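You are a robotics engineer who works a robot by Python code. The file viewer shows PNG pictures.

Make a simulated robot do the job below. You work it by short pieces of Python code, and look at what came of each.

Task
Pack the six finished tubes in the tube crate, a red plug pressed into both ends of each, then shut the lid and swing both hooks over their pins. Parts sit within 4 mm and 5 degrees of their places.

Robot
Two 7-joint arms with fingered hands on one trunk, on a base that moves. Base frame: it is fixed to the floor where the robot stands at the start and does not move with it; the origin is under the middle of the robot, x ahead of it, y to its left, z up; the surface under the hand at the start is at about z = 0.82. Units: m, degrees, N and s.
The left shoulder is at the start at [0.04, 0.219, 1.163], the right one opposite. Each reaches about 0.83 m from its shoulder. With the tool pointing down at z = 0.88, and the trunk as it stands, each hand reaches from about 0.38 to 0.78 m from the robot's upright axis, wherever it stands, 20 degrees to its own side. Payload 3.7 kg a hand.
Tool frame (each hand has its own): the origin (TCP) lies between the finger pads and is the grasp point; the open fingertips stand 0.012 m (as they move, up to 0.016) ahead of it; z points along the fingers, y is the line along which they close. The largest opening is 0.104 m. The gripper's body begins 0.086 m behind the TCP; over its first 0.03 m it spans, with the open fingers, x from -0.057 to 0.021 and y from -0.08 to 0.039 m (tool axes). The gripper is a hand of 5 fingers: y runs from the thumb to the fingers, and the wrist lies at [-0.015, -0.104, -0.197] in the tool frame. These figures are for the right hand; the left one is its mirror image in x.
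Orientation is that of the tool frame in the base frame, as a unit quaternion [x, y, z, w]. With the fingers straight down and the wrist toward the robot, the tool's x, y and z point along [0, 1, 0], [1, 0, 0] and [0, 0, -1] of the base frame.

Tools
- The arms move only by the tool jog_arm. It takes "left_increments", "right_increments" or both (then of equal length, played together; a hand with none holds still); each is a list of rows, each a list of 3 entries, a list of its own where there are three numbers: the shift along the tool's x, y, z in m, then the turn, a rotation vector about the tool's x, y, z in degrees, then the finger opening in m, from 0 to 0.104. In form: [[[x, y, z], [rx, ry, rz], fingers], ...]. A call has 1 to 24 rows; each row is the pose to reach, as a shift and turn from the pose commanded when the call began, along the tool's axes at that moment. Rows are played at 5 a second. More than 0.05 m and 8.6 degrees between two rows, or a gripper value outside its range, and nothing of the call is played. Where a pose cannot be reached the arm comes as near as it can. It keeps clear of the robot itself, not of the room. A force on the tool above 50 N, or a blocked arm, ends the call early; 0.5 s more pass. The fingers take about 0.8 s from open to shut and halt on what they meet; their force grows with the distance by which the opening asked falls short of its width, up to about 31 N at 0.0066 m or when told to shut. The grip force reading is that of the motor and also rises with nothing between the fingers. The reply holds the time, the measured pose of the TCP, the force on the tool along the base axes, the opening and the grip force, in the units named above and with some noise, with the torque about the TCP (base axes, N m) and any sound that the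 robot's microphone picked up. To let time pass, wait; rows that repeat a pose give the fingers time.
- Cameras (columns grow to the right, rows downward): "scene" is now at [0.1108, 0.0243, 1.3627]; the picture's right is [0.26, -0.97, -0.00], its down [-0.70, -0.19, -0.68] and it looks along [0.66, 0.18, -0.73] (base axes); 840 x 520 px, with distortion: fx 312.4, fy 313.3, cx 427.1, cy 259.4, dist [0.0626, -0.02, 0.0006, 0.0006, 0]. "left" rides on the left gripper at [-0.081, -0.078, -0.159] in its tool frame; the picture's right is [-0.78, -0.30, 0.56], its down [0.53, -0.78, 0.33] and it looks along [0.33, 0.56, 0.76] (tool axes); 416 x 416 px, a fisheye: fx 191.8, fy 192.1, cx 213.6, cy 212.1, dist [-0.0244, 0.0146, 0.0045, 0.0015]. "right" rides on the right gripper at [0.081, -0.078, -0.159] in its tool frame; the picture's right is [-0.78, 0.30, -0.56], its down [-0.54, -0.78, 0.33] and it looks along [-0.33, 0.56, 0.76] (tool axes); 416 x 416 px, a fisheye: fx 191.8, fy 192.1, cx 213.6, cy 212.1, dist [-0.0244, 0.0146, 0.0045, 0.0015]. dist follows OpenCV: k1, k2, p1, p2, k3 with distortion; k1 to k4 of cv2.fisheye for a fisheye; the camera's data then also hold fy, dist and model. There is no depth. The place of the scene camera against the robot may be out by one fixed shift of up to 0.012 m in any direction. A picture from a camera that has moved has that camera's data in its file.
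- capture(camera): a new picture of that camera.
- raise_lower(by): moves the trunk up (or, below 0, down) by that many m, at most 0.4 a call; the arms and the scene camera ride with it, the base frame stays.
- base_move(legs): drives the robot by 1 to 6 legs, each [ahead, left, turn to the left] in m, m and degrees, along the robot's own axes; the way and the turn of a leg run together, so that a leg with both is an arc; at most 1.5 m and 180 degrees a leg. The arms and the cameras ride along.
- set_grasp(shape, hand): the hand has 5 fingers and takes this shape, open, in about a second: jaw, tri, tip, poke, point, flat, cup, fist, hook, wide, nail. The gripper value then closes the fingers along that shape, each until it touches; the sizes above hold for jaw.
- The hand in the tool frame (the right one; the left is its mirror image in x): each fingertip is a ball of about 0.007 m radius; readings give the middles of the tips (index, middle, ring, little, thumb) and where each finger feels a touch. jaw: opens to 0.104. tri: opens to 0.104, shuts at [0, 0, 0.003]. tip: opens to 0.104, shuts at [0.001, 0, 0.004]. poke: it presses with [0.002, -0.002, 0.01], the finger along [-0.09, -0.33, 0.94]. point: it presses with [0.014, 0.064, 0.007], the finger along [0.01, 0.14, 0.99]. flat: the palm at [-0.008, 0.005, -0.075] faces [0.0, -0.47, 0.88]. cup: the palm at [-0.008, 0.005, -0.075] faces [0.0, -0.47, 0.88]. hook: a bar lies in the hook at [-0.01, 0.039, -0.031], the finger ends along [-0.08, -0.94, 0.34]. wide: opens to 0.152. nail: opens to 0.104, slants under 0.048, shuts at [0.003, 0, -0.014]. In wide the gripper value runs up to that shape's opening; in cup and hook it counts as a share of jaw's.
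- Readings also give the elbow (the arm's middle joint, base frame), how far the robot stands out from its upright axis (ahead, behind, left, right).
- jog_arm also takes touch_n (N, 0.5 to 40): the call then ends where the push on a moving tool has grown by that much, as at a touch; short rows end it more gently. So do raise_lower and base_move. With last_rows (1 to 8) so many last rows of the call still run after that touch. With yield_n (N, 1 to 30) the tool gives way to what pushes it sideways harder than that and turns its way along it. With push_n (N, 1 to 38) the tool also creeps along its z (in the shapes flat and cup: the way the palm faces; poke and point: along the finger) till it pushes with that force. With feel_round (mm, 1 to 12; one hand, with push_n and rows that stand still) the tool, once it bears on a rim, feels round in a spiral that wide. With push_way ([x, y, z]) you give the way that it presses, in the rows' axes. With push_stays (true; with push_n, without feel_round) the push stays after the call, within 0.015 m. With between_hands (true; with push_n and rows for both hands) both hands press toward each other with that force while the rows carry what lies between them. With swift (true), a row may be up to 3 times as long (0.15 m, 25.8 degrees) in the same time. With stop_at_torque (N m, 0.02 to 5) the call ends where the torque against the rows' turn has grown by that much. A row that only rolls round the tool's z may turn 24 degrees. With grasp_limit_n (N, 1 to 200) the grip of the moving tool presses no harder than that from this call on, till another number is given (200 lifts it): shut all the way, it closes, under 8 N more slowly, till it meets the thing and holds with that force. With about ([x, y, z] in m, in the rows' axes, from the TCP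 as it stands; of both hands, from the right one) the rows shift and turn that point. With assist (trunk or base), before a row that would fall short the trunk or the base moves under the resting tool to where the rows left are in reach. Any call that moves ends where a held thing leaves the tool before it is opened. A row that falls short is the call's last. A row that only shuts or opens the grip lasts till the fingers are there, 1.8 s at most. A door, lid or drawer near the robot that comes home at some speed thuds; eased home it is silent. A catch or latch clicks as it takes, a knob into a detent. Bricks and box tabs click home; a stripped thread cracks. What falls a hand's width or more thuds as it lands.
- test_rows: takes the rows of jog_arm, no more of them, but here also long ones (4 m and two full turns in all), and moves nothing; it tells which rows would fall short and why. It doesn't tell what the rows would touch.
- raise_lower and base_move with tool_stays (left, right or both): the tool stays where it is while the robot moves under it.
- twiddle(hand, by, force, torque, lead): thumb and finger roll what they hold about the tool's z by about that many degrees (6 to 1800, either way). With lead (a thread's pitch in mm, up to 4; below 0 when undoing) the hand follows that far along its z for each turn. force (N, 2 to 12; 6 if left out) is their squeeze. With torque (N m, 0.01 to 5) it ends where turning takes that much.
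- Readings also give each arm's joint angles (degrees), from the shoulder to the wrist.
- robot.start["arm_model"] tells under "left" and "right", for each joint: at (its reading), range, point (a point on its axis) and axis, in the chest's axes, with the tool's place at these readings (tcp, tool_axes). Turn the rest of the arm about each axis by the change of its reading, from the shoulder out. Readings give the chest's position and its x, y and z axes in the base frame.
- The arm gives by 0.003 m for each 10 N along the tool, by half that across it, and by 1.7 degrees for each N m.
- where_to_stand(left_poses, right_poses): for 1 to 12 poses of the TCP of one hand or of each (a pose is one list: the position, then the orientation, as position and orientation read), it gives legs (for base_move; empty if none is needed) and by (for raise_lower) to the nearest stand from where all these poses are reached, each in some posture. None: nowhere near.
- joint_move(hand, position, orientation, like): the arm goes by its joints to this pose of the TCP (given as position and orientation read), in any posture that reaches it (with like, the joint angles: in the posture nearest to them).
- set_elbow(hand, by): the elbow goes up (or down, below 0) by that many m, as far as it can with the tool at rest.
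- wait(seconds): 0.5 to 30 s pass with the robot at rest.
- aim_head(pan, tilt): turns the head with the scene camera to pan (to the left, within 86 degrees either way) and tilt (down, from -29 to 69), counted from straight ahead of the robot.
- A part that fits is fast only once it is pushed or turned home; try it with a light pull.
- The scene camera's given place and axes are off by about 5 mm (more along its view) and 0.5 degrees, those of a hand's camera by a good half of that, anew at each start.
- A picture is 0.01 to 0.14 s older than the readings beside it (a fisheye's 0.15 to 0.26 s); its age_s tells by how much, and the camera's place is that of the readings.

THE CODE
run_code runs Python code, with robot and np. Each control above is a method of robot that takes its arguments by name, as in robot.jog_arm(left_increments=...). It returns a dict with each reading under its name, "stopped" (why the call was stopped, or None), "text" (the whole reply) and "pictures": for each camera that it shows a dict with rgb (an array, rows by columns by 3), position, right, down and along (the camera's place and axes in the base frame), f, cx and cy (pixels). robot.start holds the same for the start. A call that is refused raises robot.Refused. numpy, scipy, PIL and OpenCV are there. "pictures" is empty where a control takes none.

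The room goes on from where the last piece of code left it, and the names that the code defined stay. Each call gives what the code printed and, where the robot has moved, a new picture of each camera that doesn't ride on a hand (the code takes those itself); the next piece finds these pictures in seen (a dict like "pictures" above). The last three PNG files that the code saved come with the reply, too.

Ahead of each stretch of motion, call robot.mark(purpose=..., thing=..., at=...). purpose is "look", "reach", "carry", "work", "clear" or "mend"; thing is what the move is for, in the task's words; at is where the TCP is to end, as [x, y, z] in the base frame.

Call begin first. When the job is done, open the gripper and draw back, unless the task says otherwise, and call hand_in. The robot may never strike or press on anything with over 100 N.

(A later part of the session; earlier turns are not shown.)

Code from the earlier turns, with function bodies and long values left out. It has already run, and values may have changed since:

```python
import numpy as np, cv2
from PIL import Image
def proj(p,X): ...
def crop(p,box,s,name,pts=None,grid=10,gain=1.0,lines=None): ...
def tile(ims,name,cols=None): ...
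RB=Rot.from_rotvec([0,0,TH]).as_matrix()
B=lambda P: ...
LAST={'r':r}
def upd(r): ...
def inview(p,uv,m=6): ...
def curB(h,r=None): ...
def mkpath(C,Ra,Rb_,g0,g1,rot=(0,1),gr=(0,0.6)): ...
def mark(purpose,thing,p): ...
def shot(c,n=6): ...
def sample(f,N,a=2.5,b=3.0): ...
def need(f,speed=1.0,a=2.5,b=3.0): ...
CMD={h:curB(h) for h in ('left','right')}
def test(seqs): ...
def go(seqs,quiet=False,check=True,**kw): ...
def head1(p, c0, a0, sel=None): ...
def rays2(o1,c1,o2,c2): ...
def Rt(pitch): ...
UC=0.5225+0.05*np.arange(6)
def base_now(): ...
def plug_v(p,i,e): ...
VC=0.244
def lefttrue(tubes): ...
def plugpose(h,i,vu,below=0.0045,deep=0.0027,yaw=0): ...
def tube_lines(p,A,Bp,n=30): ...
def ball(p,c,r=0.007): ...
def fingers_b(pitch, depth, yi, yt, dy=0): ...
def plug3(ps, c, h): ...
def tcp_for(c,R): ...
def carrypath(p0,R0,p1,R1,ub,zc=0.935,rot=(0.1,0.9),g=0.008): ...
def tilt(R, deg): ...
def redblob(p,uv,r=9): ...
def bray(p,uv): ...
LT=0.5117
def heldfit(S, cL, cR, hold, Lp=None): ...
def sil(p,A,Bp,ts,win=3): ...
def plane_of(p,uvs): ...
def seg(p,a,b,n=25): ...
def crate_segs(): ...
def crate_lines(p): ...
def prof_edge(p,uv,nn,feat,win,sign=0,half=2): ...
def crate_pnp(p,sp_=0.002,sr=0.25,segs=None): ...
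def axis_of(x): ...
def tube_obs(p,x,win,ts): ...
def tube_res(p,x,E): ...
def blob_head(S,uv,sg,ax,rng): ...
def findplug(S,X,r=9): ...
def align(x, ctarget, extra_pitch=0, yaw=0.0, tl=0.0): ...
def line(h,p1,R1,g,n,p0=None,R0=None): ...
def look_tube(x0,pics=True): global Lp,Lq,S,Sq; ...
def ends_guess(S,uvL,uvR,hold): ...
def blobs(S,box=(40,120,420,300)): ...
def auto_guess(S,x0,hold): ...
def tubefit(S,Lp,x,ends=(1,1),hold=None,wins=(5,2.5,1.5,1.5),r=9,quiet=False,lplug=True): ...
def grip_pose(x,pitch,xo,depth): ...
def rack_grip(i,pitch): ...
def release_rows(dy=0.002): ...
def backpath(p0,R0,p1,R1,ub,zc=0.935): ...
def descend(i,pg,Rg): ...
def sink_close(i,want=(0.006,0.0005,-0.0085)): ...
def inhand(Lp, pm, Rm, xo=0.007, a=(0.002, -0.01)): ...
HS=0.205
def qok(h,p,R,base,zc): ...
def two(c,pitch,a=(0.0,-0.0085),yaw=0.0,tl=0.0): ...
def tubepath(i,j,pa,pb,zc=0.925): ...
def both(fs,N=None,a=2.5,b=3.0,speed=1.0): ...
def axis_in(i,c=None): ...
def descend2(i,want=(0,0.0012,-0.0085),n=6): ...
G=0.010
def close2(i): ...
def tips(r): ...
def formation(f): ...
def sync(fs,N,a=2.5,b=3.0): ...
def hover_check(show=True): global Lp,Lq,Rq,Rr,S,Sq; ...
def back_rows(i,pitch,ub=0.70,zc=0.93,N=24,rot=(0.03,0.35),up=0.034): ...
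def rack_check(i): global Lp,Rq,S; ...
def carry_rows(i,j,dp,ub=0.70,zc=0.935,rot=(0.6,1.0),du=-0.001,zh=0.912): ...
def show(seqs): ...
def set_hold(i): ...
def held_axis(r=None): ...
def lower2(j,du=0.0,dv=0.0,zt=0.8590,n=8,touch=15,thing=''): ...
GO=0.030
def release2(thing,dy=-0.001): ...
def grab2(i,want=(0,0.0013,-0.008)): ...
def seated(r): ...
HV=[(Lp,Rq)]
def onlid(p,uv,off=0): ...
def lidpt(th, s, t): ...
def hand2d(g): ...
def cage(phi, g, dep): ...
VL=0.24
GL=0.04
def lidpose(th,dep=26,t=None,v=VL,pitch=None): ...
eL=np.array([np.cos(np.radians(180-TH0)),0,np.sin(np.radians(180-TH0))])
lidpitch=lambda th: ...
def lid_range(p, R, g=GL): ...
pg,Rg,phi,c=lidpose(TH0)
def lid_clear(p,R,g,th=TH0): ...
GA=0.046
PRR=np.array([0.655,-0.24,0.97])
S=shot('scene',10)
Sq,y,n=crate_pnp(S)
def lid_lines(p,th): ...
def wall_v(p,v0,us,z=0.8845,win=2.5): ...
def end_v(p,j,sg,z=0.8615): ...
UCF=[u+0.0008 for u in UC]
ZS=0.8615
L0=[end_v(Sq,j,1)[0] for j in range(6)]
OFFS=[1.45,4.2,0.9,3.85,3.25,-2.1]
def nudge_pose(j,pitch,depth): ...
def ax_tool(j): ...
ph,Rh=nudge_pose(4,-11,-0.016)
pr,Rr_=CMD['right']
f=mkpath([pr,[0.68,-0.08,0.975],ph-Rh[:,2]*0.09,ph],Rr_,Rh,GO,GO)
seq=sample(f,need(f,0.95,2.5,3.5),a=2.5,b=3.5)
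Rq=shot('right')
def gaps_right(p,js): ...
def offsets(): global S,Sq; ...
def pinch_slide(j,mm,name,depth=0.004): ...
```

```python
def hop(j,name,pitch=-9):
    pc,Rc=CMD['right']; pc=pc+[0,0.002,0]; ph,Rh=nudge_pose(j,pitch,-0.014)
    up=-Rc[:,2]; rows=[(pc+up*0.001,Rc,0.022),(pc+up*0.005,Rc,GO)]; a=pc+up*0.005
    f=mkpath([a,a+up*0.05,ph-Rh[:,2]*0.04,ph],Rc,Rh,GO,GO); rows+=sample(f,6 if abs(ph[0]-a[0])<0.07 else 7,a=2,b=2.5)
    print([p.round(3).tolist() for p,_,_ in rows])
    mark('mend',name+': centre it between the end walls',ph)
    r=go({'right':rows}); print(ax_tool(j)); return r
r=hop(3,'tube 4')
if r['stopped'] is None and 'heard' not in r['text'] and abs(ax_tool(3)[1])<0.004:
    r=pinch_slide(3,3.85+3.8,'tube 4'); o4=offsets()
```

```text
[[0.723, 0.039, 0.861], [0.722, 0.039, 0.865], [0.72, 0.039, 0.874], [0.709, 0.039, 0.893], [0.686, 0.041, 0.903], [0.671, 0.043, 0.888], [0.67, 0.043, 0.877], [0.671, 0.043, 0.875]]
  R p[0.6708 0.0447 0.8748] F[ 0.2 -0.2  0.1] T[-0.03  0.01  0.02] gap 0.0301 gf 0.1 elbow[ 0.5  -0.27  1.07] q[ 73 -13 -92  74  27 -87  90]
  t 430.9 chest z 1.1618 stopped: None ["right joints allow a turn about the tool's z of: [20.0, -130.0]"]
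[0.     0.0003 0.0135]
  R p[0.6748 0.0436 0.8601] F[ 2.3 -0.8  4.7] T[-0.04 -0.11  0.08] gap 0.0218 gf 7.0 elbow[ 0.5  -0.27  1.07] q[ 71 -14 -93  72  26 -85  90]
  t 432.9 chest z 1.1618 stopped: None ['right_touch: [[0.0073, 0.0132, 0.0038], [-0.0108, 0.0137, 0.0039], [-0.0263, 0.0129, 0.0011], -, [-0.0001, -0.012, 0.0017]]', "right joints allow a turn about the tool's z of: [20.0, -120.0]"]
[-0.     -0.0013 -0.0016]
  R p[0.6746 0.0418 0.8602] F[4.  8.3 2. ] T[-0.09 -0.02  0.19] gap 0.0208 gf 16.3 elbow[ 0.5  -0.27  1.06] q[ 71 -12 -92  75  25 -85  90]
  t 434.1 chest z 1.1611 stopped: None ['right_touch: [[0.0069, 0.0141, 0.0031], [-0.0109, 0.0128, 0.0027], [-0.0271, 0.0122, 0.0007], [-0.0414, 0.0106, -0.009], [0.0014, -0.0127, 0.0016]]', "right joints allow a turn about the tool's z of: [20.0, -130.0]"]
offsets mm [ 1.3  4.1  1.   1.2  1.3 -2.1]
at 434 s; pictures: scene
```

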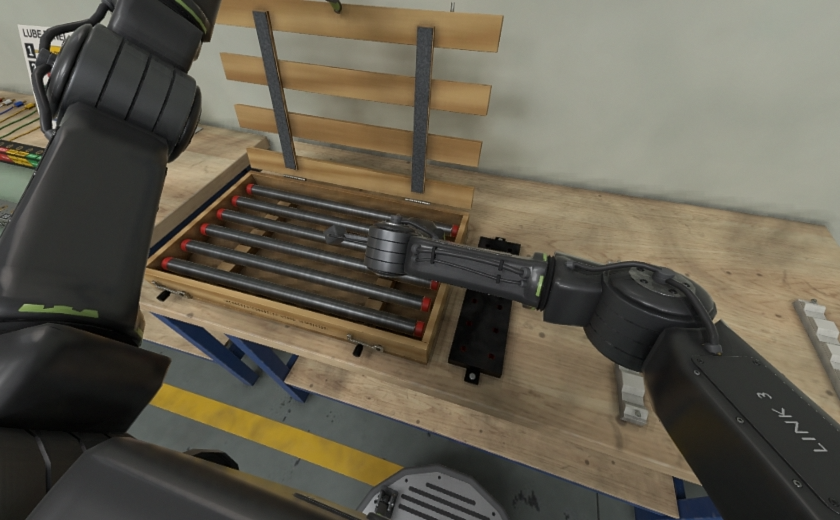

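```python
r=hop(1,'tube 6',pitch=-8)
if r['stopped'] is None and 'heard' not in r['text'] and abs(ax_tool(1)[1])<0.004:
    r=pinch_slide(1,4.2+4.2,'tube 6'); o4=offsets()
```

```text
[[0.673, 0.037, 0.859], [0.673, 0.037, 0.863], [0.67, 0.037, 0.873], [0.653, 0.038, 0.891], [0.626, 0.04, 0.902], [0.597, 0.041, 0.902], [0.574, 0.043, 0.889], [0.571, 0.043, 0.877], [0.571, 0.043, 0.875]]
  R p[0.5707 0.043  0.8742] F[-0.6  0.1 -0.2] T[ 0.02 -0.02 -0.02] gap 0.0299 gf 0.1 elbow[ 0.5  -0.26  1.06] q[  70  -14  -94   92   26 -102  100]
  t 436.2 chest z 1.1605 stopped: None ["right joints allow a turn about the tool's z of: [20.0, -160.0]"]
[-0.0001  0.0008  0.0129]
  R p[0.5751 0.0468 0.8577] F[1.1 0.8 1.6] T[-0.02 -0.02  0.07] gap 0.0232 gf 7.0 elbow[ 0.49 -0.26  1.04] q[  66  -14  -94   90   22 -101   98]
  t 438.3 chest z 1.1604 stopped: None ['right_touch: [[0.0058, 0.0141, 0.0027], [-0.0106, 0.0143, 0.0025], [-0.0286, 0.014, -0.0001], [-0.0434, 0.0131, -0.0078], [0.0, -0.0123, 0.0024]]', "right joints allow a turn about the tool's z of: [20.0, -160.0]"]
[ 0.     -0.0012 -0.004 ]
  R p[0.5731 0.0379 0.8585] F[ 1.4  6.6 -0.4] T[-0.05  0.04  0.17] gap 0.0214 gf 16.1 elbow[ 0.49 -0.27  1.04] q[  66  -12  -94   92   22 -101   98]
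  t 439.4 chest z 1.1611 stopped: None ['right_touch: [[0.0076, 0.0138, 0.0017], [-0.0103, 0.0138, 0.0017], [-0.0268, 0.0137, 0.0001], [-0.042, 0.011, -0.0084], [0.001, -0.0128, 0.0017]]', "right joints allow a turn about the tool's z of: [20.0, -170.0]"]
offsets mm [ 1.4 -0.9  0.8  1.2  1.4 -2. ]
at 439 s; pictures: scene
```

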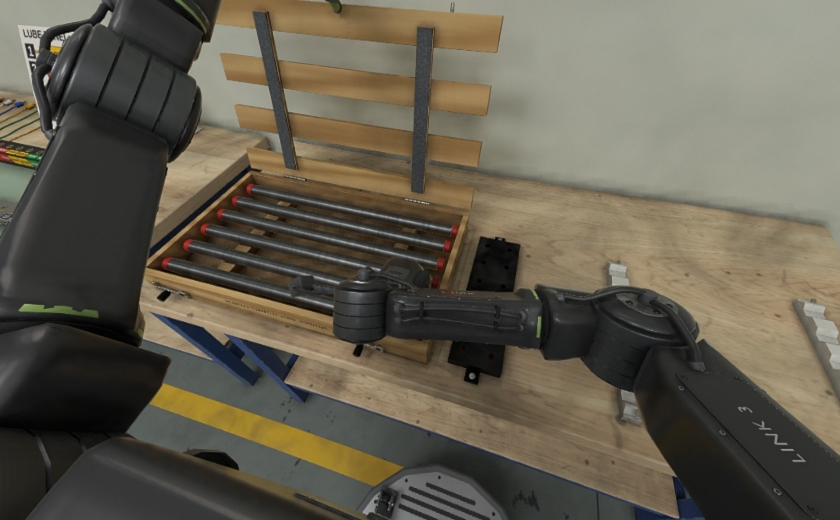

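```python
pc,Rc=CMD['right']; pc=pc+[0,0.002,0]; up=-Rc[:,2]
rowsR=[(pc+up*0.001,Rc,0.022),(pc+up*0.005,Rc,GO)]; a=pc+up*0.005
rowsR+=sample(mkpath([a,a+up*0.11,[0.59,-0.02,0.975],PRR],Rc,Rt(-12),GO,GO),11,a=3,b=3)
pl,Rl=CMD['left']; print(pl,curB('left')[0])
off=pl-curB('left')[0]
rowsL=[(pl,Rl,GA)]*5+sample(mkpath([pl,pg+off*0.5+eL*0.0,pg+off*0.5+[0.001,0,-0.004],np.array([0.895,VL,1.190])+off*0.5],Rl,Rg,GA,GA),8,a=2,b=2)
rowsL=[(p,R,GA if k<10 else GL) for k,(p,R,g) in enumerate(rowsL)]
for p,R,g in rowsL[5:]: print(p.round(4),g,round(lid_clear(p,R,g),1))
mark('reach','lid',rowsL[-1][0])
r=go({'left':rowsL,'right':rowsR},grasp_limit_n=16); tips(r)
o4=offsets(); Lp=shot('left')
crop(Lp,(100,100,416,360),4,'l.png',gain=1.3,grid=20,lines=lid_lines(Lp,102.8))
o=RB.T@Sq['position']
print([round(end_v(Sq,j,1)[0]-end_v(Sq,j,-1)[0],4) for j in range(6)])
```

```text
[0.9209 0.24   1.2258] [0.9199 0.241  1.2245]
[0.9201 0.24   1.2227] 0.046 8.3
[0.9182 0.2399 1.215 ] 0.046 8.2
[0.9159 0.2398 1.2059] 0.046 8.1
[0.9135 0.2397 1.197 ] 0.046 8.3
[0.9095 0.2395 1.1886] 0.046 7.9
[0.901  0.2395 1.1879] 0.04 -3.5
[0.8961 0.2395 1.1903] 0.04 -3.9
[0.8955 0.2395 1.1907] 0.04 -4.6
  L p[0.8949 0.2395 1.1893] F[ 2.3 -1.   2. ] T[ 0.08  0.01 -0.12] gap 0.0406 gf 0.0 elbow[0.47 0.28 1.19] q[ 93  42 -55  57  59 -62  10]
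  R p[ 0.654  -0.2391  0.9692] F[0.4 0.1 1.1] T[ 0.01 -0.01  0.01] gap 0.0292 gf 0.1 elbow[ 0.47 -0.55  1.14] q[ 85  40 -89 126  36 -87  87]
  t 442.5 chest z 1.1628 stopped: None ['left_touch: [-, -, -, [0.0435, 0.0272, -0.0096], -]', "left joints allow a turn about the tool's z of: [40.0, -80.0]", "right joints allow a turn about the tool's z of: [90.0, -240.0]"]
  tips L [[27.0, 4.0], [27.0, 4.0], [28.0, -0.0], [31.0, -12.0], [-29.0, 3.0]] 
  tips R [[22.0, 4.0], [22.0, 4.0], [23.0, 0.0], [24.0, -12.0], [-23.0, 3.0]]
offsets mm [ 1.5 -0.7  0.8  1.3  1.2 -2.1]
[np.float64(0.511), np.float64(0.5089), np.float64(0.5092), np.float64(0.506), np.float64(0.5082), np.float64(0.51)]
at 442 s; pictures: scene, l.png
```

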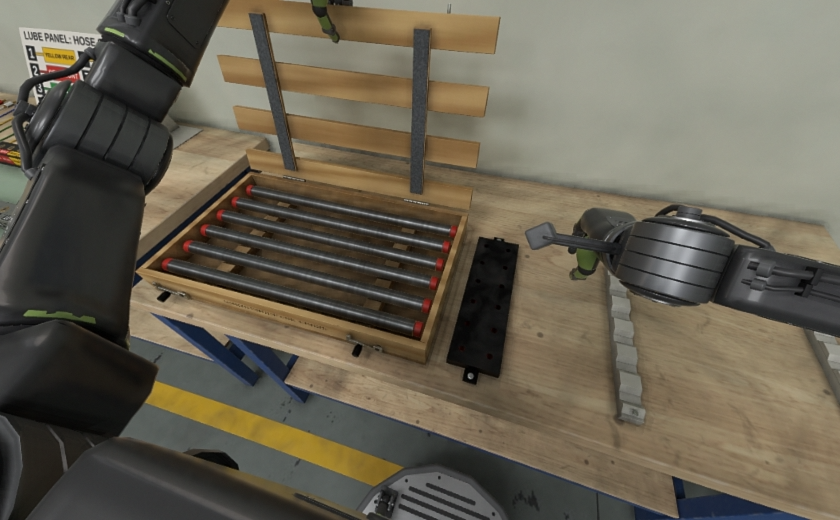

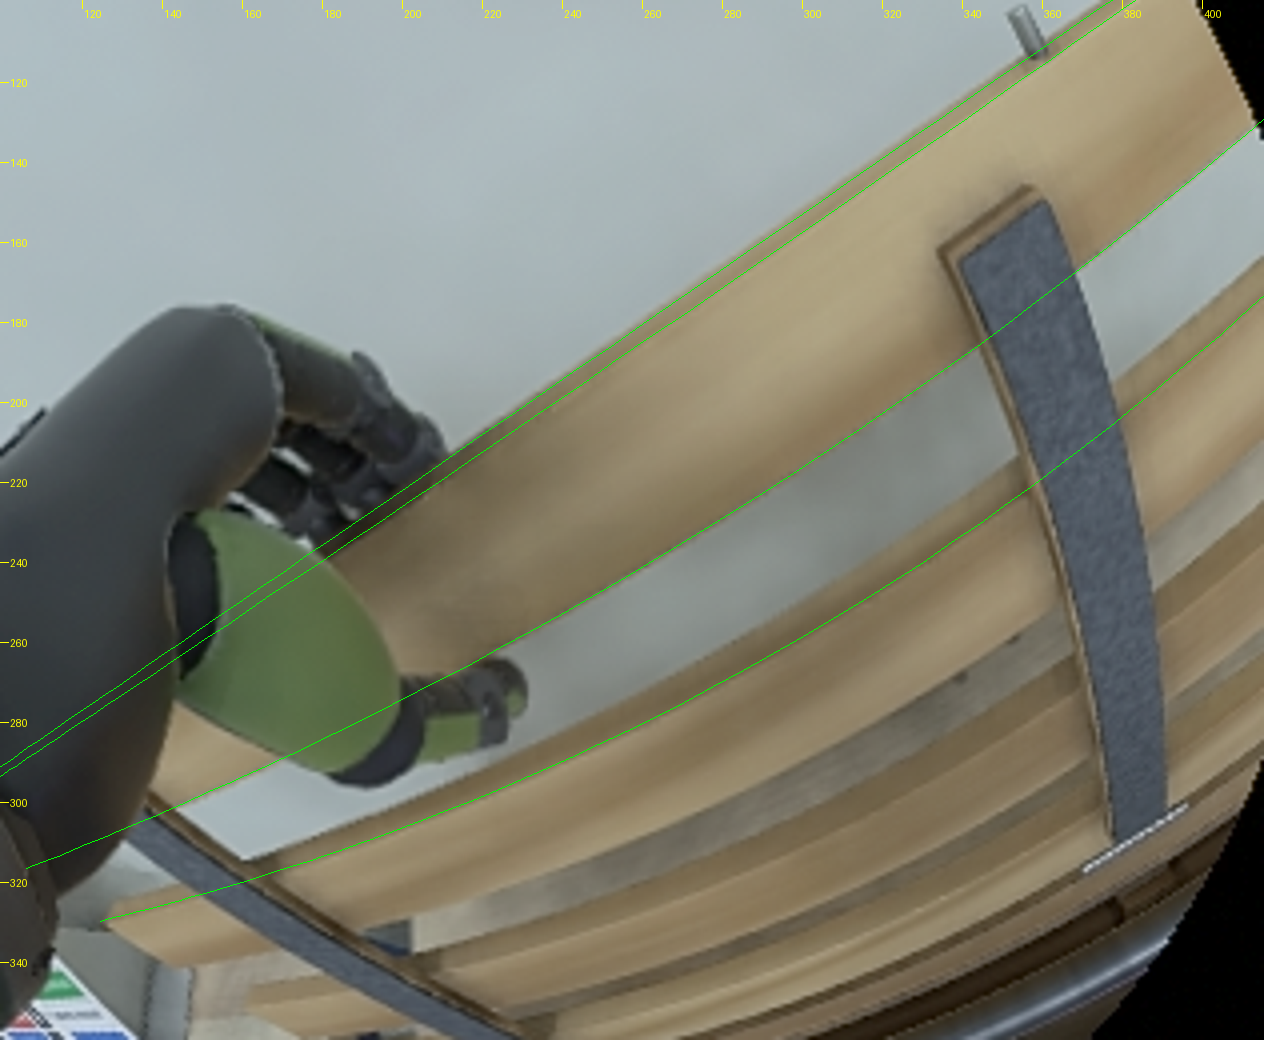

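```python
S=shot('scene',14); Sq,y,n=crate_pnp(S); Rq=shot('right',8)
print([end_v(Sq,j,-1)[:3] for j in range(6)]); print([end_v(Sq,j,1)[:3] for j in range(6)])
print([end_v(Rq,j,-1)[:3] for j in range(2,6)])
tile([crop(S,(395,210,475,345),7,None,gain=1.3),crop(Rq,(0,125,115,250),7,None,gain=1.3)],'a.png')
```

```text
[(np.float64(-0.0108), np.float64(1.4), 59), (np.float64(-0.0112), np.float64(0.6), 59), (np.float64(-0.0103), np.float64(2.6), 63), (np.float64(-0.0085), np.float64(0.8), 73), (np.float64(-0.009), np.float64(1.8), 70), (np.float64(-0.0133), np.float64(0.8), 60)]
[(np.float64(0.5003), np.float64(1.3), 45), (np.float64(0.4976), np.float64(3.0), 43), (np.float64(0.499), np.float64(2.7), 41), (np.float64(0.4994), np.float64(3.1), 37), (np.float64(0.4992), np.float64(2.1), 35), (np.float64(0.4966), np.float64(1.5), 36)]
[(np.float64(-0.0103), np.float64(1.8), 59), (np.float64(-0.0082), np.float64(0.5), 56), (np.float64(-0.0086), np.float64(0.9), 51), (np.float64(-0.0124), np.float64(0.8), 33)]
at 442 s; pictures: a.png
```

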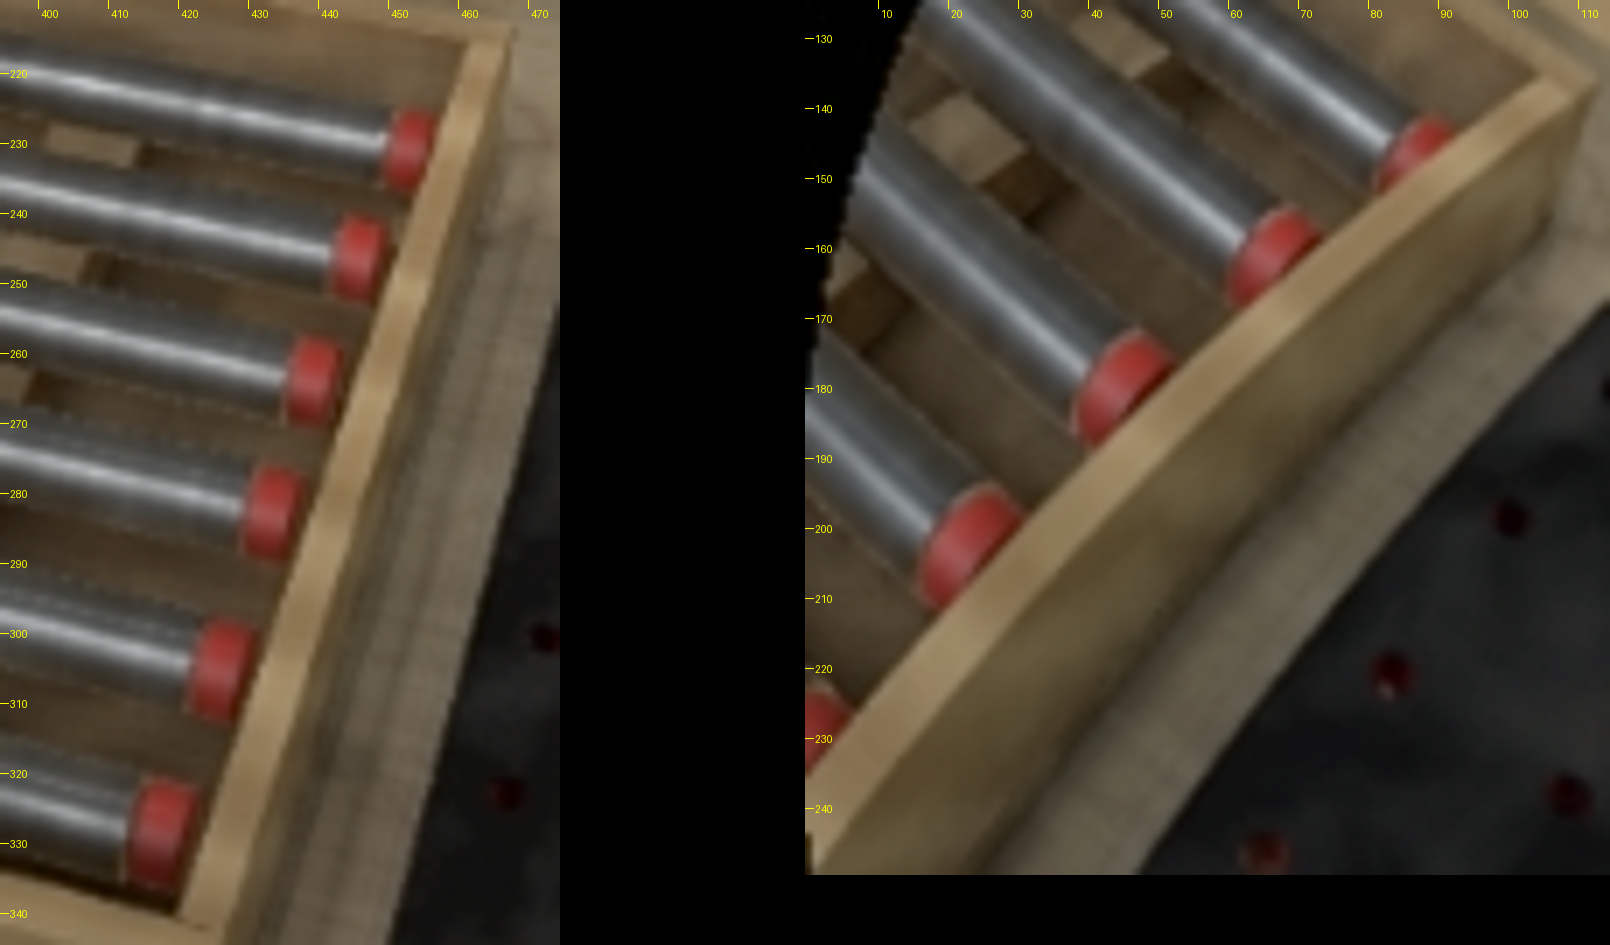

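```python
print(curB('left'),curB('right'))
print(CMD)
```

```text
(array([0.8949, 0.2395, 1.1893]), array([[-0.0048,  0.9225,  0.386 ],
       [ 1.    ,  0.004 ,  0.003 ],
       [ 0.0013,  0.386 , -0.9225]])) (array([ 0.654 , -0.2391,  0.9692]), array([[-0.0049,  0.9781,  0.2078],
       [ 1.    ,  0.0045,  0.0026],
       [ 0.0016,  0.2079, -0.9782]]))
{'left': (array([0.8955, 0.2395, 1.1907]), array([[-0.0035,  0.9205,  0.3907],
       [ 1.    ,  0.0032,  0.0014],
       [ 0.    ,  0.3907, -0.9205]])), 'right': (array([ 0.655, -0.24 ,  0.97 ]), array([[-0.0035,  0.9781,  0.2079],
       [ 1.    ,  0.0034,  0.0007],
       [-0.    ,  0.2079, -0.9781]]))}
at 442 s; pictures: none, as the robot has not moved
```

```python
S=shot('scene'); L=shot('left'); Rr=shot('right')
Image.fromarray(S['rgb']).resize((1680,1040),Image.BICUBIC).save('s.png')
crop(L,(0,0,416,416),2,'l.png',grid=0)
crop(Rr,(0,0,416,416),2,'r.png',grid=0)
print(base_now())
for th in [103,95,90,85,80,77,75,72,65,55,45,35,25,15,10,6,4]:
    p,R,phi,c=lidpose(th); print(th,np.round(p,4),round(lidpitch(th),1),round(phi,1),c)
p0,R0=curB('left')
for du in [0,0.02,0.05,0.08,0.1,0.12,0.14,0.15,0.16]:
    print(du,lid_range(p0-[du,0,0],R0))
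print(LAST['r']['text'])
```

```text
(np.float64(0.1703859534405359), np.float64(-0.13755372357795168), np.float64(-0.6999999999999993))
103 [0.9023 0.24   1.1874] -23.0 36.0 [ 5.  -0.8 -8.1 44.3]
95 [0.8585 0.24   1.1956] -23.0 28.0 [  8.3  -0.8 -10.4  41.3]
90 [0.8306 0.24   1.1975] -23.0 23.0 [ 10.5   1.  -11.7  39.3]
85 [0.8027 0.24   1.197 ] -23.0 18.0 [ 12.4   5.6 -12.8  37.2]
80 [0.7749 0.24   1.194 ] -23.0 13.0 [ 14.1   7.8 -13.6  35. ]
77 [0.7584 0.24   1.191 ] -23.0 10.0 [ 15.    9.1 -14.1  33.6]
75 [0.7476 0.24   1.1886] -23.0 8.0 [ 15.3  26.2 -14.3  32.7]
72 [0.7319 0.24   1.1843] -23.1 5.1 [ 15.2  27.6 -14.6  31.4]
65 [0.696  0.24   1.1711] -24.7 -0.3 [ 15.   30.2 -15.   28.8]
55 [0.648  0.24   1.1449] -29.7 -5.3 [ 14.5  32.5 -15.2  26.5]
45 [0.6051 0.24   1.1107] -36.8 -8.2 [ 14.2  33.8 -15.2  25.1]
35 [0.5687 0.24   1.0696] -44.7 -10.3 [ 13.8  34.8 -15.1  24.1]
25 [0.54   0.24   1.0228] -52.0 -13.0 [ 13.4  36.  -14.8   1.8]
15 [0.5197 0.24   0.971 ] -57.5 -17.5 [ 12.6  37.9 -12.8  -0.4]
10 [0.5131 0.24   0.944 ] -59.2 -20.8 [ 11.8  39.3 -11.5  -2. ]
6 [0.5095 0.24   0.922 ] -59.9 -24.1 [ 11.   40.7 -10.2  -3.4]
4 [0.5083 0.24   0.911 ] -60.0 -26.0 [10.5 41.4 -9.5 -0.7]
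0 ((np.float64(100.3), np.float64(26.2), np.float64(-2.3), np.float64(43.4)), (np.float64(102.8), np.float64(25.8), np.float64(-0.8), np.float64(43.9)))
0.02 ((np.float64(96.5), np.float64(30.2), np.float64(0.4), np.float64(46.0)), (np.float64(99.3), np.float64(29.8), np.float64(-1.0), np.float64(46.6)))
0.05 ((np.float64(90.7), np.float64(33.9), np.float64(1.0), np.float64(47.4)), (np.float64(94.3), np.float64(33.4), np.float64(-0.9), np.float64(48.3)))
0.08 ((np.float64(84.9), np.float64(34.7), np.float64(14.5), np.float64(45.8)), (np.float64(89.2), np.float64(34.1), np.float64(12.2), np.float64(47.0)))
0.1 ((np.float64(81.0), np.float64(33.7), np.float64(15.1), np.float64(43.0)), (np.float64(85.7), np.float64(33.0), np.float64(12.5), np.float64(44.4)))
0.12 ((np.float64(77.3), np.float64(31.3), np.float64(14.4), np.float64(38.9)), (np.float64(82.2), np.float64(30.6), np.float64(11.5), np.float64(40.4)))
0.14 ((np.float64(73.6), np.float64(27.6), np.float64(28.6), np.float64(33.6)), (np.float64(78.8), np.float64(26.9), np.float64(9.4), np.float64(35.3)))
0.15 ((np.float64(71.9), np.float64(25.3), np.float64(27.1), np.float64(30.5)), (np.float64(77.1), np.float64(24.6), np.float64(7.9), np.float64(32.2)))
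0.16 ((np.float64(70.1), np.float64(22.7), np.float64(25.4), np.float64(27.1)), (np.float64(75.4), np.float64(22.1), np.float64(22.2), np.float64(28.8)))
time_s: 442.5
left_position: [0.8363, 0.3986, 1.1893]
left_orientation: [0.625, 0.755, 0.152, 0.125]
left_wrist_force: [2.5, -0.6, 2.0]
left_wrist_torque: [0.08, 0.03, -0.12]
left_finger_gap: 0.0406
left_finger_force: 0.0
left_shape: jaw
left_fingertips: [[-0.0061, 0.027, 0.0044], [0.0109, 0.0267, 0.0044], [0.028, 0.0279, -0.0001], [0.0433, 0.0312, -0.0121], [0.0004, -0.0286, 0.0033]]
left_touch: [-, -, -, [0.0435, 0.0272, -0.0096], -]
left_joint angles: [92.8, 41.6, -55.1, 56.7, 58.9, -62.1, 10.3]
left_elbow: [0.4081, 0.3582, 1.1879]
right_position: [0.6866, -0.1159, 0.9692]
right_orientation: [0.634, 0.766, 0.081, 0.066]
right_wrist_force: [0.4, 0.2, 1.1]
right_wrist_torque: [0.01, -0.01, 0.01]
right_finger_gap: 0.0292
right_finger_force: 0.1
right_shape: jaw
right_fingertips: [[0.0052, 0.0223, 0.004], [-0.0112, 0.0222, 0.0044], [-0.0267, 0.0227, 0.0], [-0.0425, 0.024, -0.0121], [0.0001, -0.0232, 0.0034]]
right_joint angles: [84.8, 40.2, -88.8, 126.4, 36.5, -86.8, 86.6]
right_elbow: [0.5576, -0.4538, 1.1396]
left joints allow a turn about the tool's z of: [40.0, -80.0]
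right joints allow a turn about the tool's z of: [90.0, -240.0]
trunk travel left (down, up): [-0.398, 0.074]
robot x, y, heading: [0.1926, -0.1042, 9.8]
stands out: [0.765, 0.343, 0.493, 0.47]
chest position: [0.2012, -0.1006, 1.1628]
chest axes: [[0.9846, 0.1746, -0.0032], [-0.1746, 0.9846, -0.0006], [0.003, 0.0012, 1.0]]
head pan, tilt: [17.1, 49.9]
at 442 s; pictures: s.png, l.png, r.png
```

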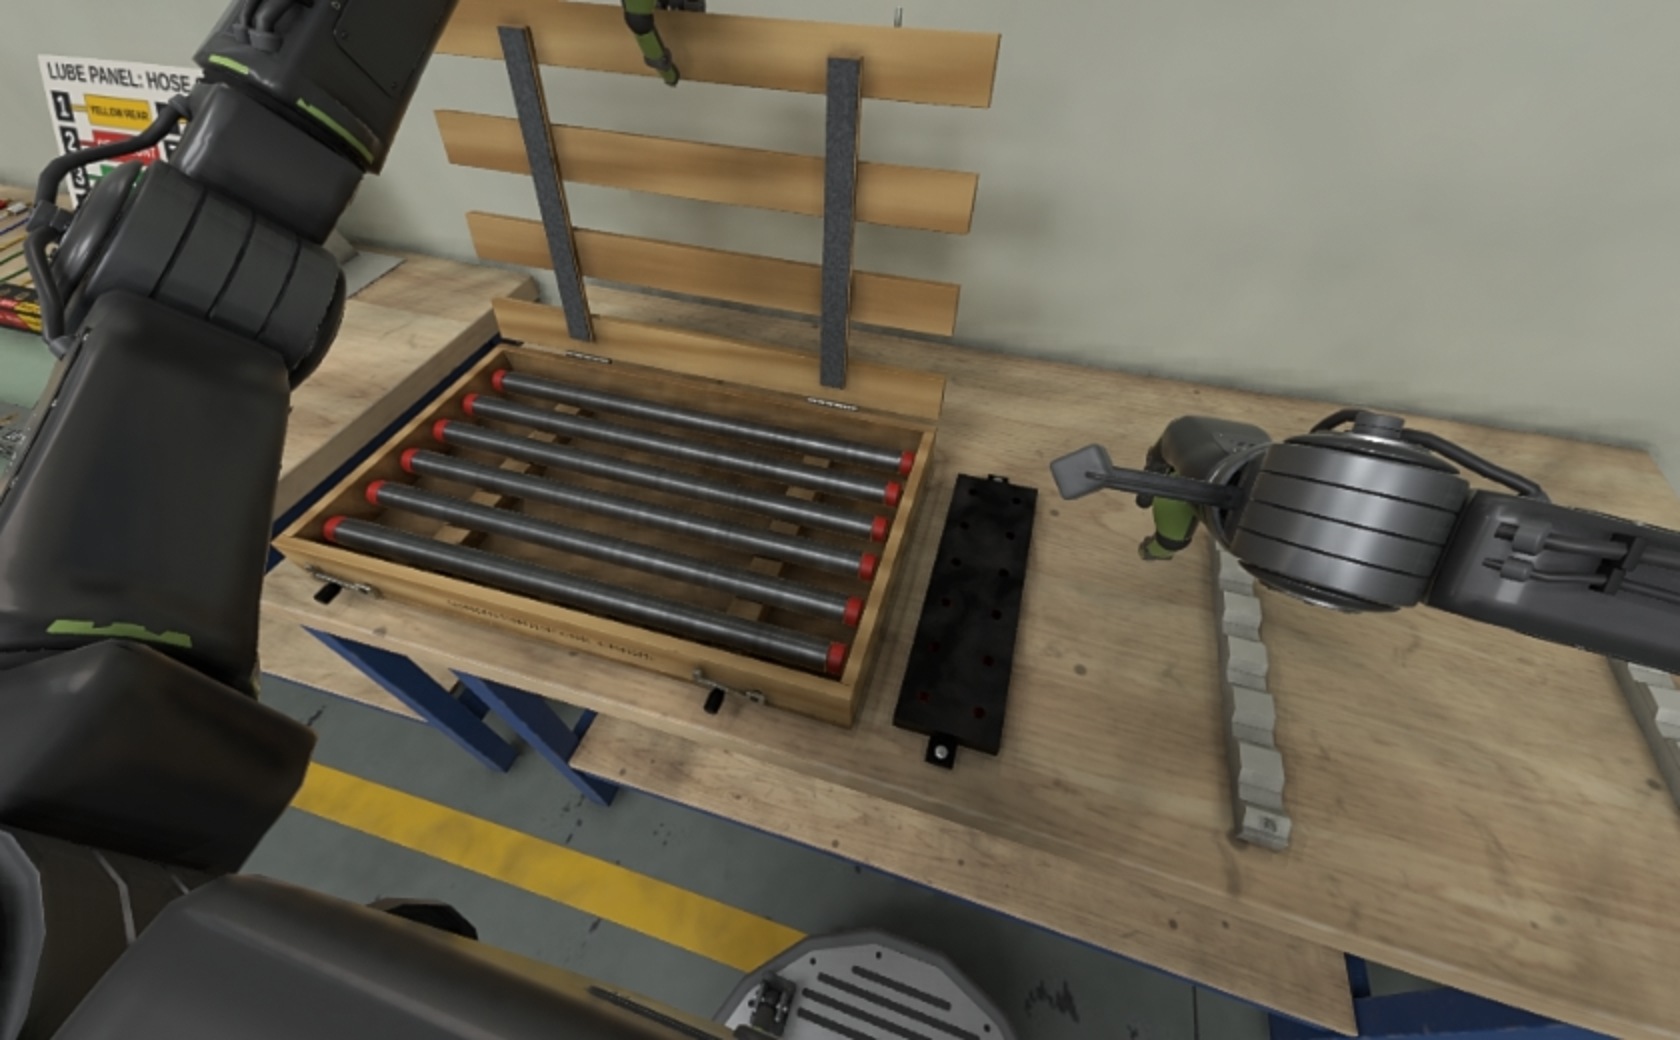

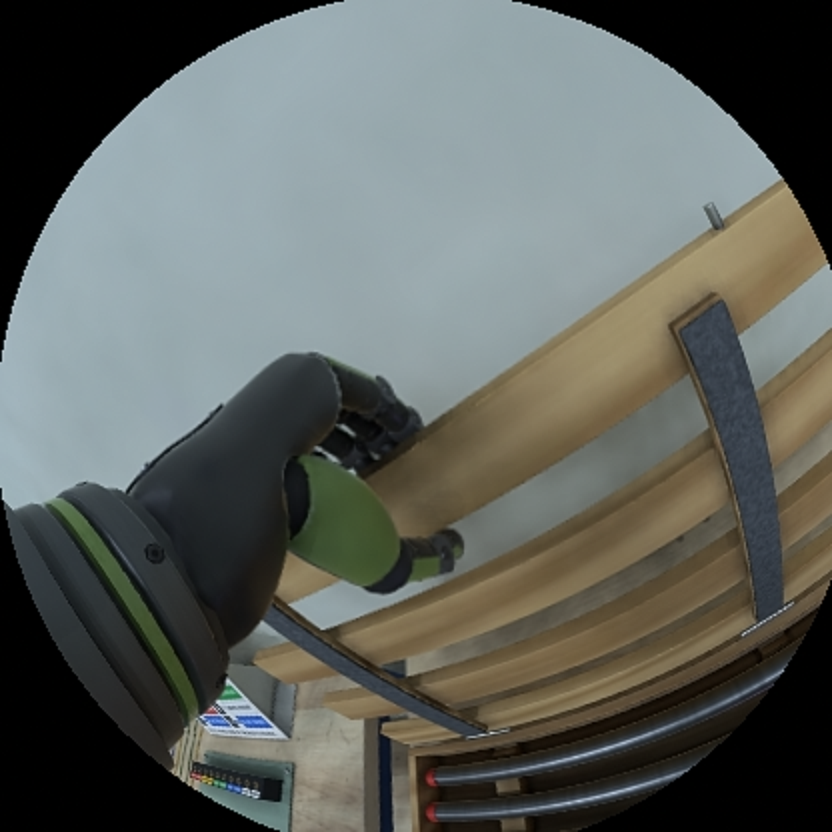

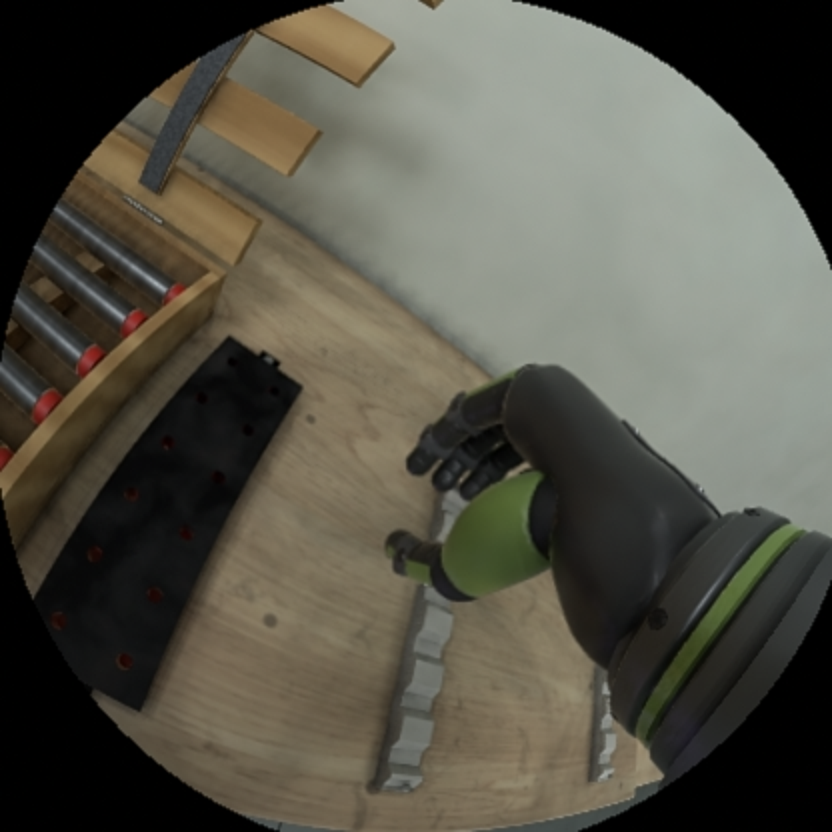

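```python
p0,R0=curB('left')
mark('work','lid',p0-[0.15,0,0])
r=upd(robot.base_move(legs=[[-0.15,0,0]],touch_n=18))
print(r['text'])
for h in ('left','right'): print(h,curB(h)[0])
print(base_now())
S=shot('scene'); L=shot('left')
Image.fromarray(S['rgb']).resize((1680,1040),Image.BICUBIC).save('s.png')
crop(L,(0,0,416,416),2,'l.png',grid=0)
print(lid_range(*curB('left')))
```

```text
time_s: 448.2
left_position: [0.6873, 0.3718, 1.189]
left_orientation: [0.624, 0.756, 0.154, 0.126]
left_wrist_force: [-2.4, 0.0, 0.7]
left_wrist_torque: [0.02, -0.05, 0.01]
left_finger_gap: 0.0407
left_finger_force: 0.0
left_shape: jaw
left_fingertips: [[-0.0061, 0.027, 0.0044], [0.0114, 0.0264, 0.0038], [0.028, 0.0279, -0.0001], [0.0424, 0.0305, -0.012], [0.0004, -0.0286, 0.0033]]
left_touch: [-, [0.0111, 0.0387, 0.0021], -, -, -]
left_joint angles: [92.7, 41.5, -55.2, 56.7, 58.8, -62.0, 10.5]
left_elbow: [0.2542, 0.3344, 1.187]
right_position: [0.5373, -0.1418, 0.9698]
right_orientation: [0.633, 0.767, 0.081, 0.066]
right_wrist_force: [-0.5, -0.9, -0.7]
right_wrist_torque: [0.0, 0.03, -0.01]
right_finger_gap: 0.0292
right_finger_force: 0.0
right_shape: jaw
right_fingertips: [[0.0052, 0.0223, 0.004], [-0.0112, 0.0222, 0.0044], [-0.0267, 0.0227, 0.0], [-0.0425, 0.024, -0.0121], [0.0001, -0.0232, 0.0034]]
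right_joint angles: [84.8, 40.2, -88.7, 126.2, 36.6, -86.6, 86.4]
right_elbow: [0.4099, -0.4774, 1.1428]
trunk travel left (down, up): [-0.4, 0.071]
robot x, y, heading: [0.0459, -0.1282, 10.1]
stands out: [0.764, 0.343, 0.493, 0.47]
chest position: [0.0508, -0.1261, 1.1624]
chest axes: [[0.9846, 0.175, -0.0021], [-0.175, 0.9846, -0.0007], [0.002, 0.0011, 1.0]]
head pan, tilt: [17.1, 49.9]
left [0.7435 0.2403 1.189 ]
right [ 0.5025 -0.2373  0.9698]
(np.float64(0.021768805889092215), np.float64(-0.13441788976978855), np.float64(-0.40000000000000036))
((np.float64(71.6), np.float64(25.3), np.float64(27.1), np.float64(30.4)), (np.float64(76.9), np.float64(24.6), np.float64(7.8), np.float64(32.2)))
at 448 s; pictures: scene, s.png, l.png
```

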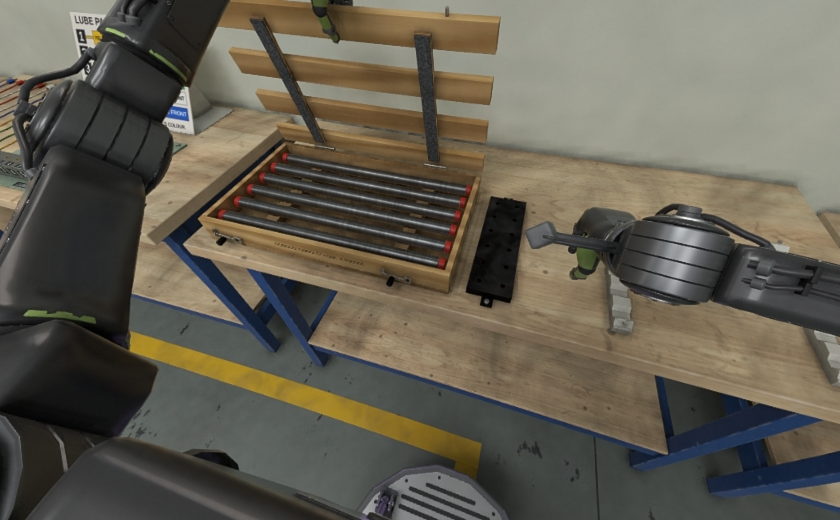

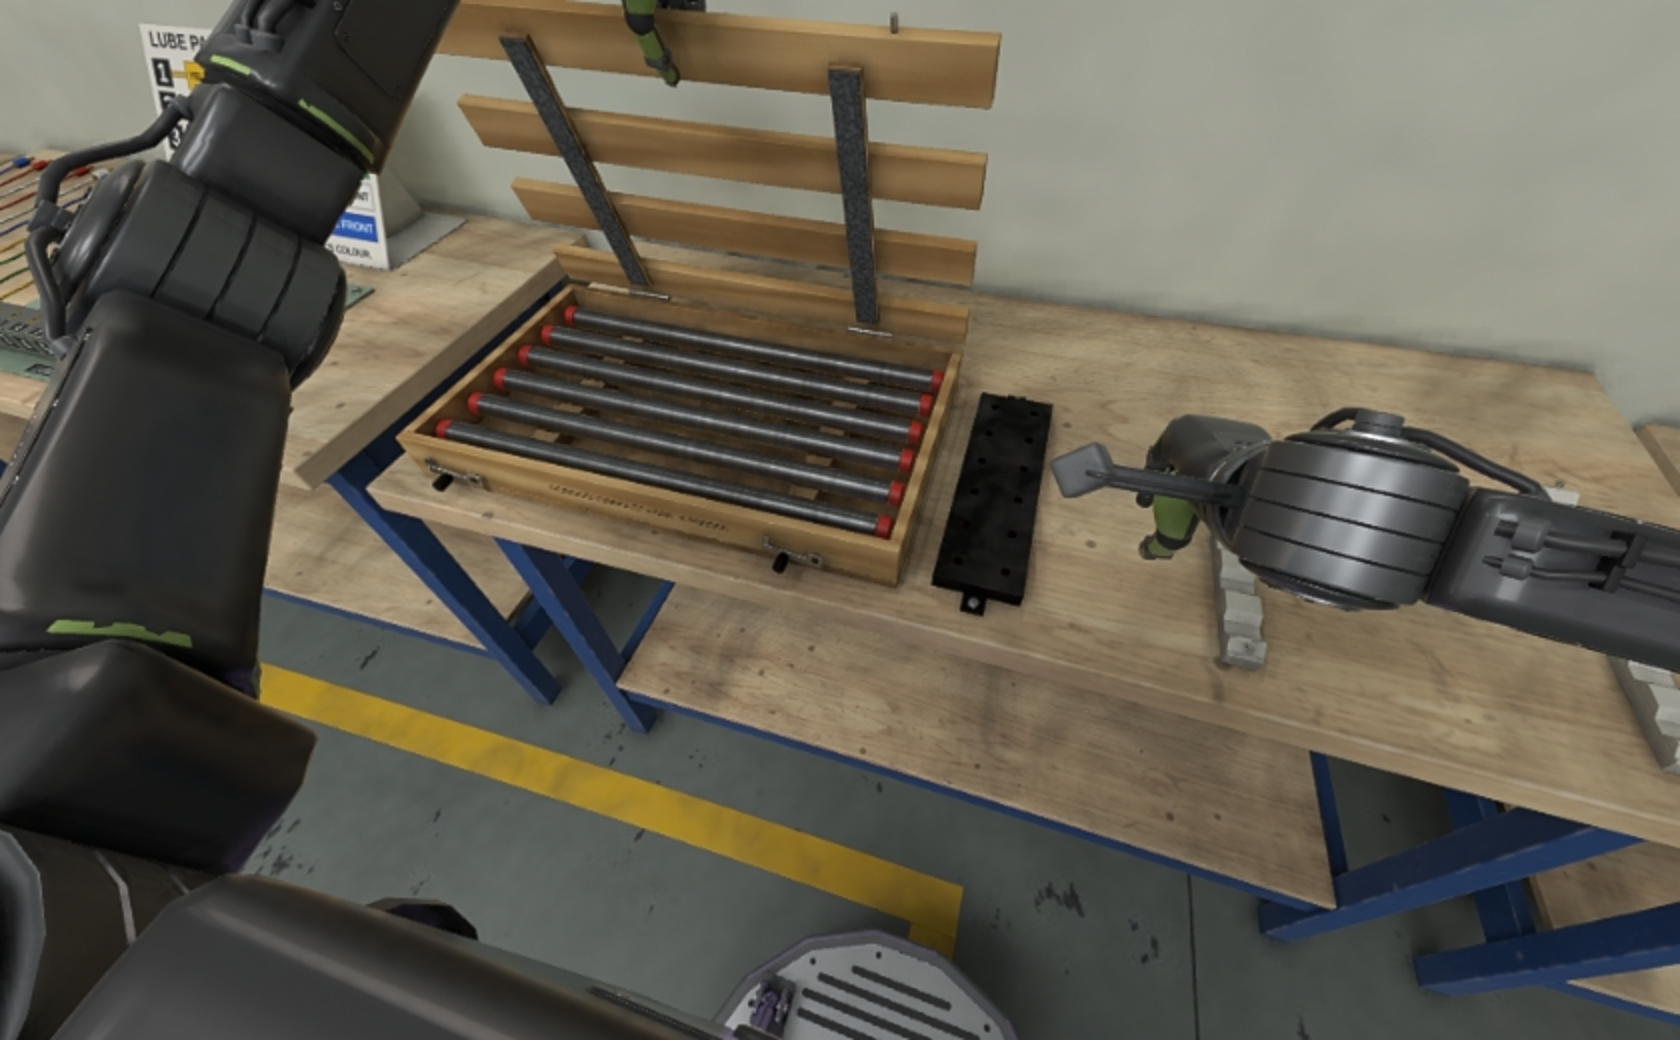

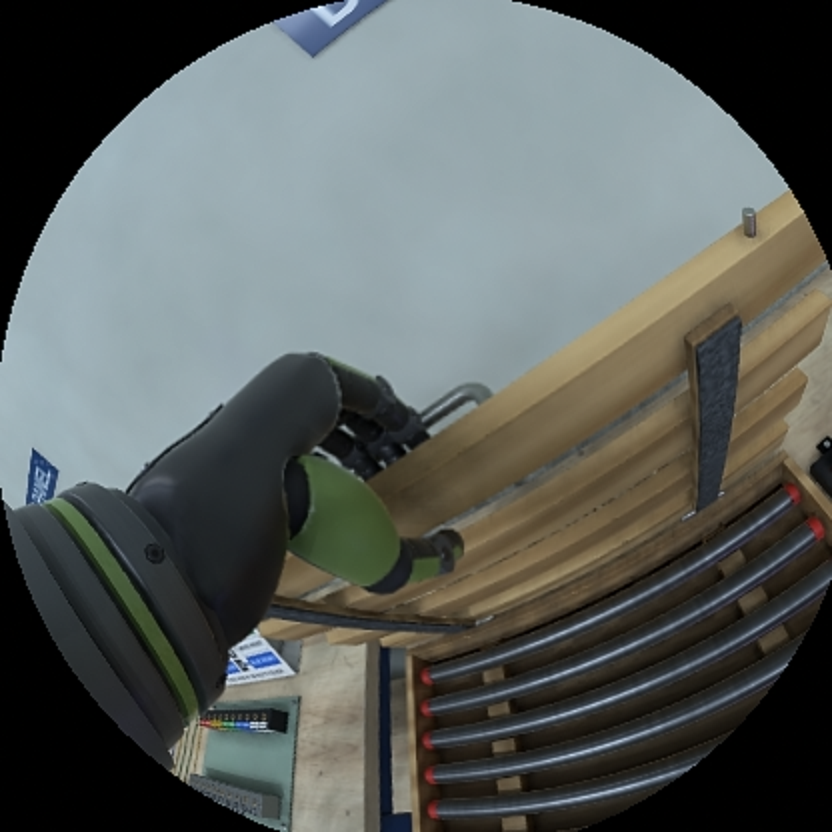

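```python
for h in ('left','right'): CMD[h]=curB(h)
L=shot('left',12); S=shot('scene',8); Rr=shot('right',8)
crop(L,(140,160,280,290),10,'l.png',gain=1.3)
crop(L,(200,60,416,280),6,'l2.png',gain=1.1,lines=lid_lines(L,74))
crop(S,(200,0,520,190),5,'s.png',lines=lid_lines(S,74))
```

```text
at 448 s; pictures: l.png, l2.png, s.png
```

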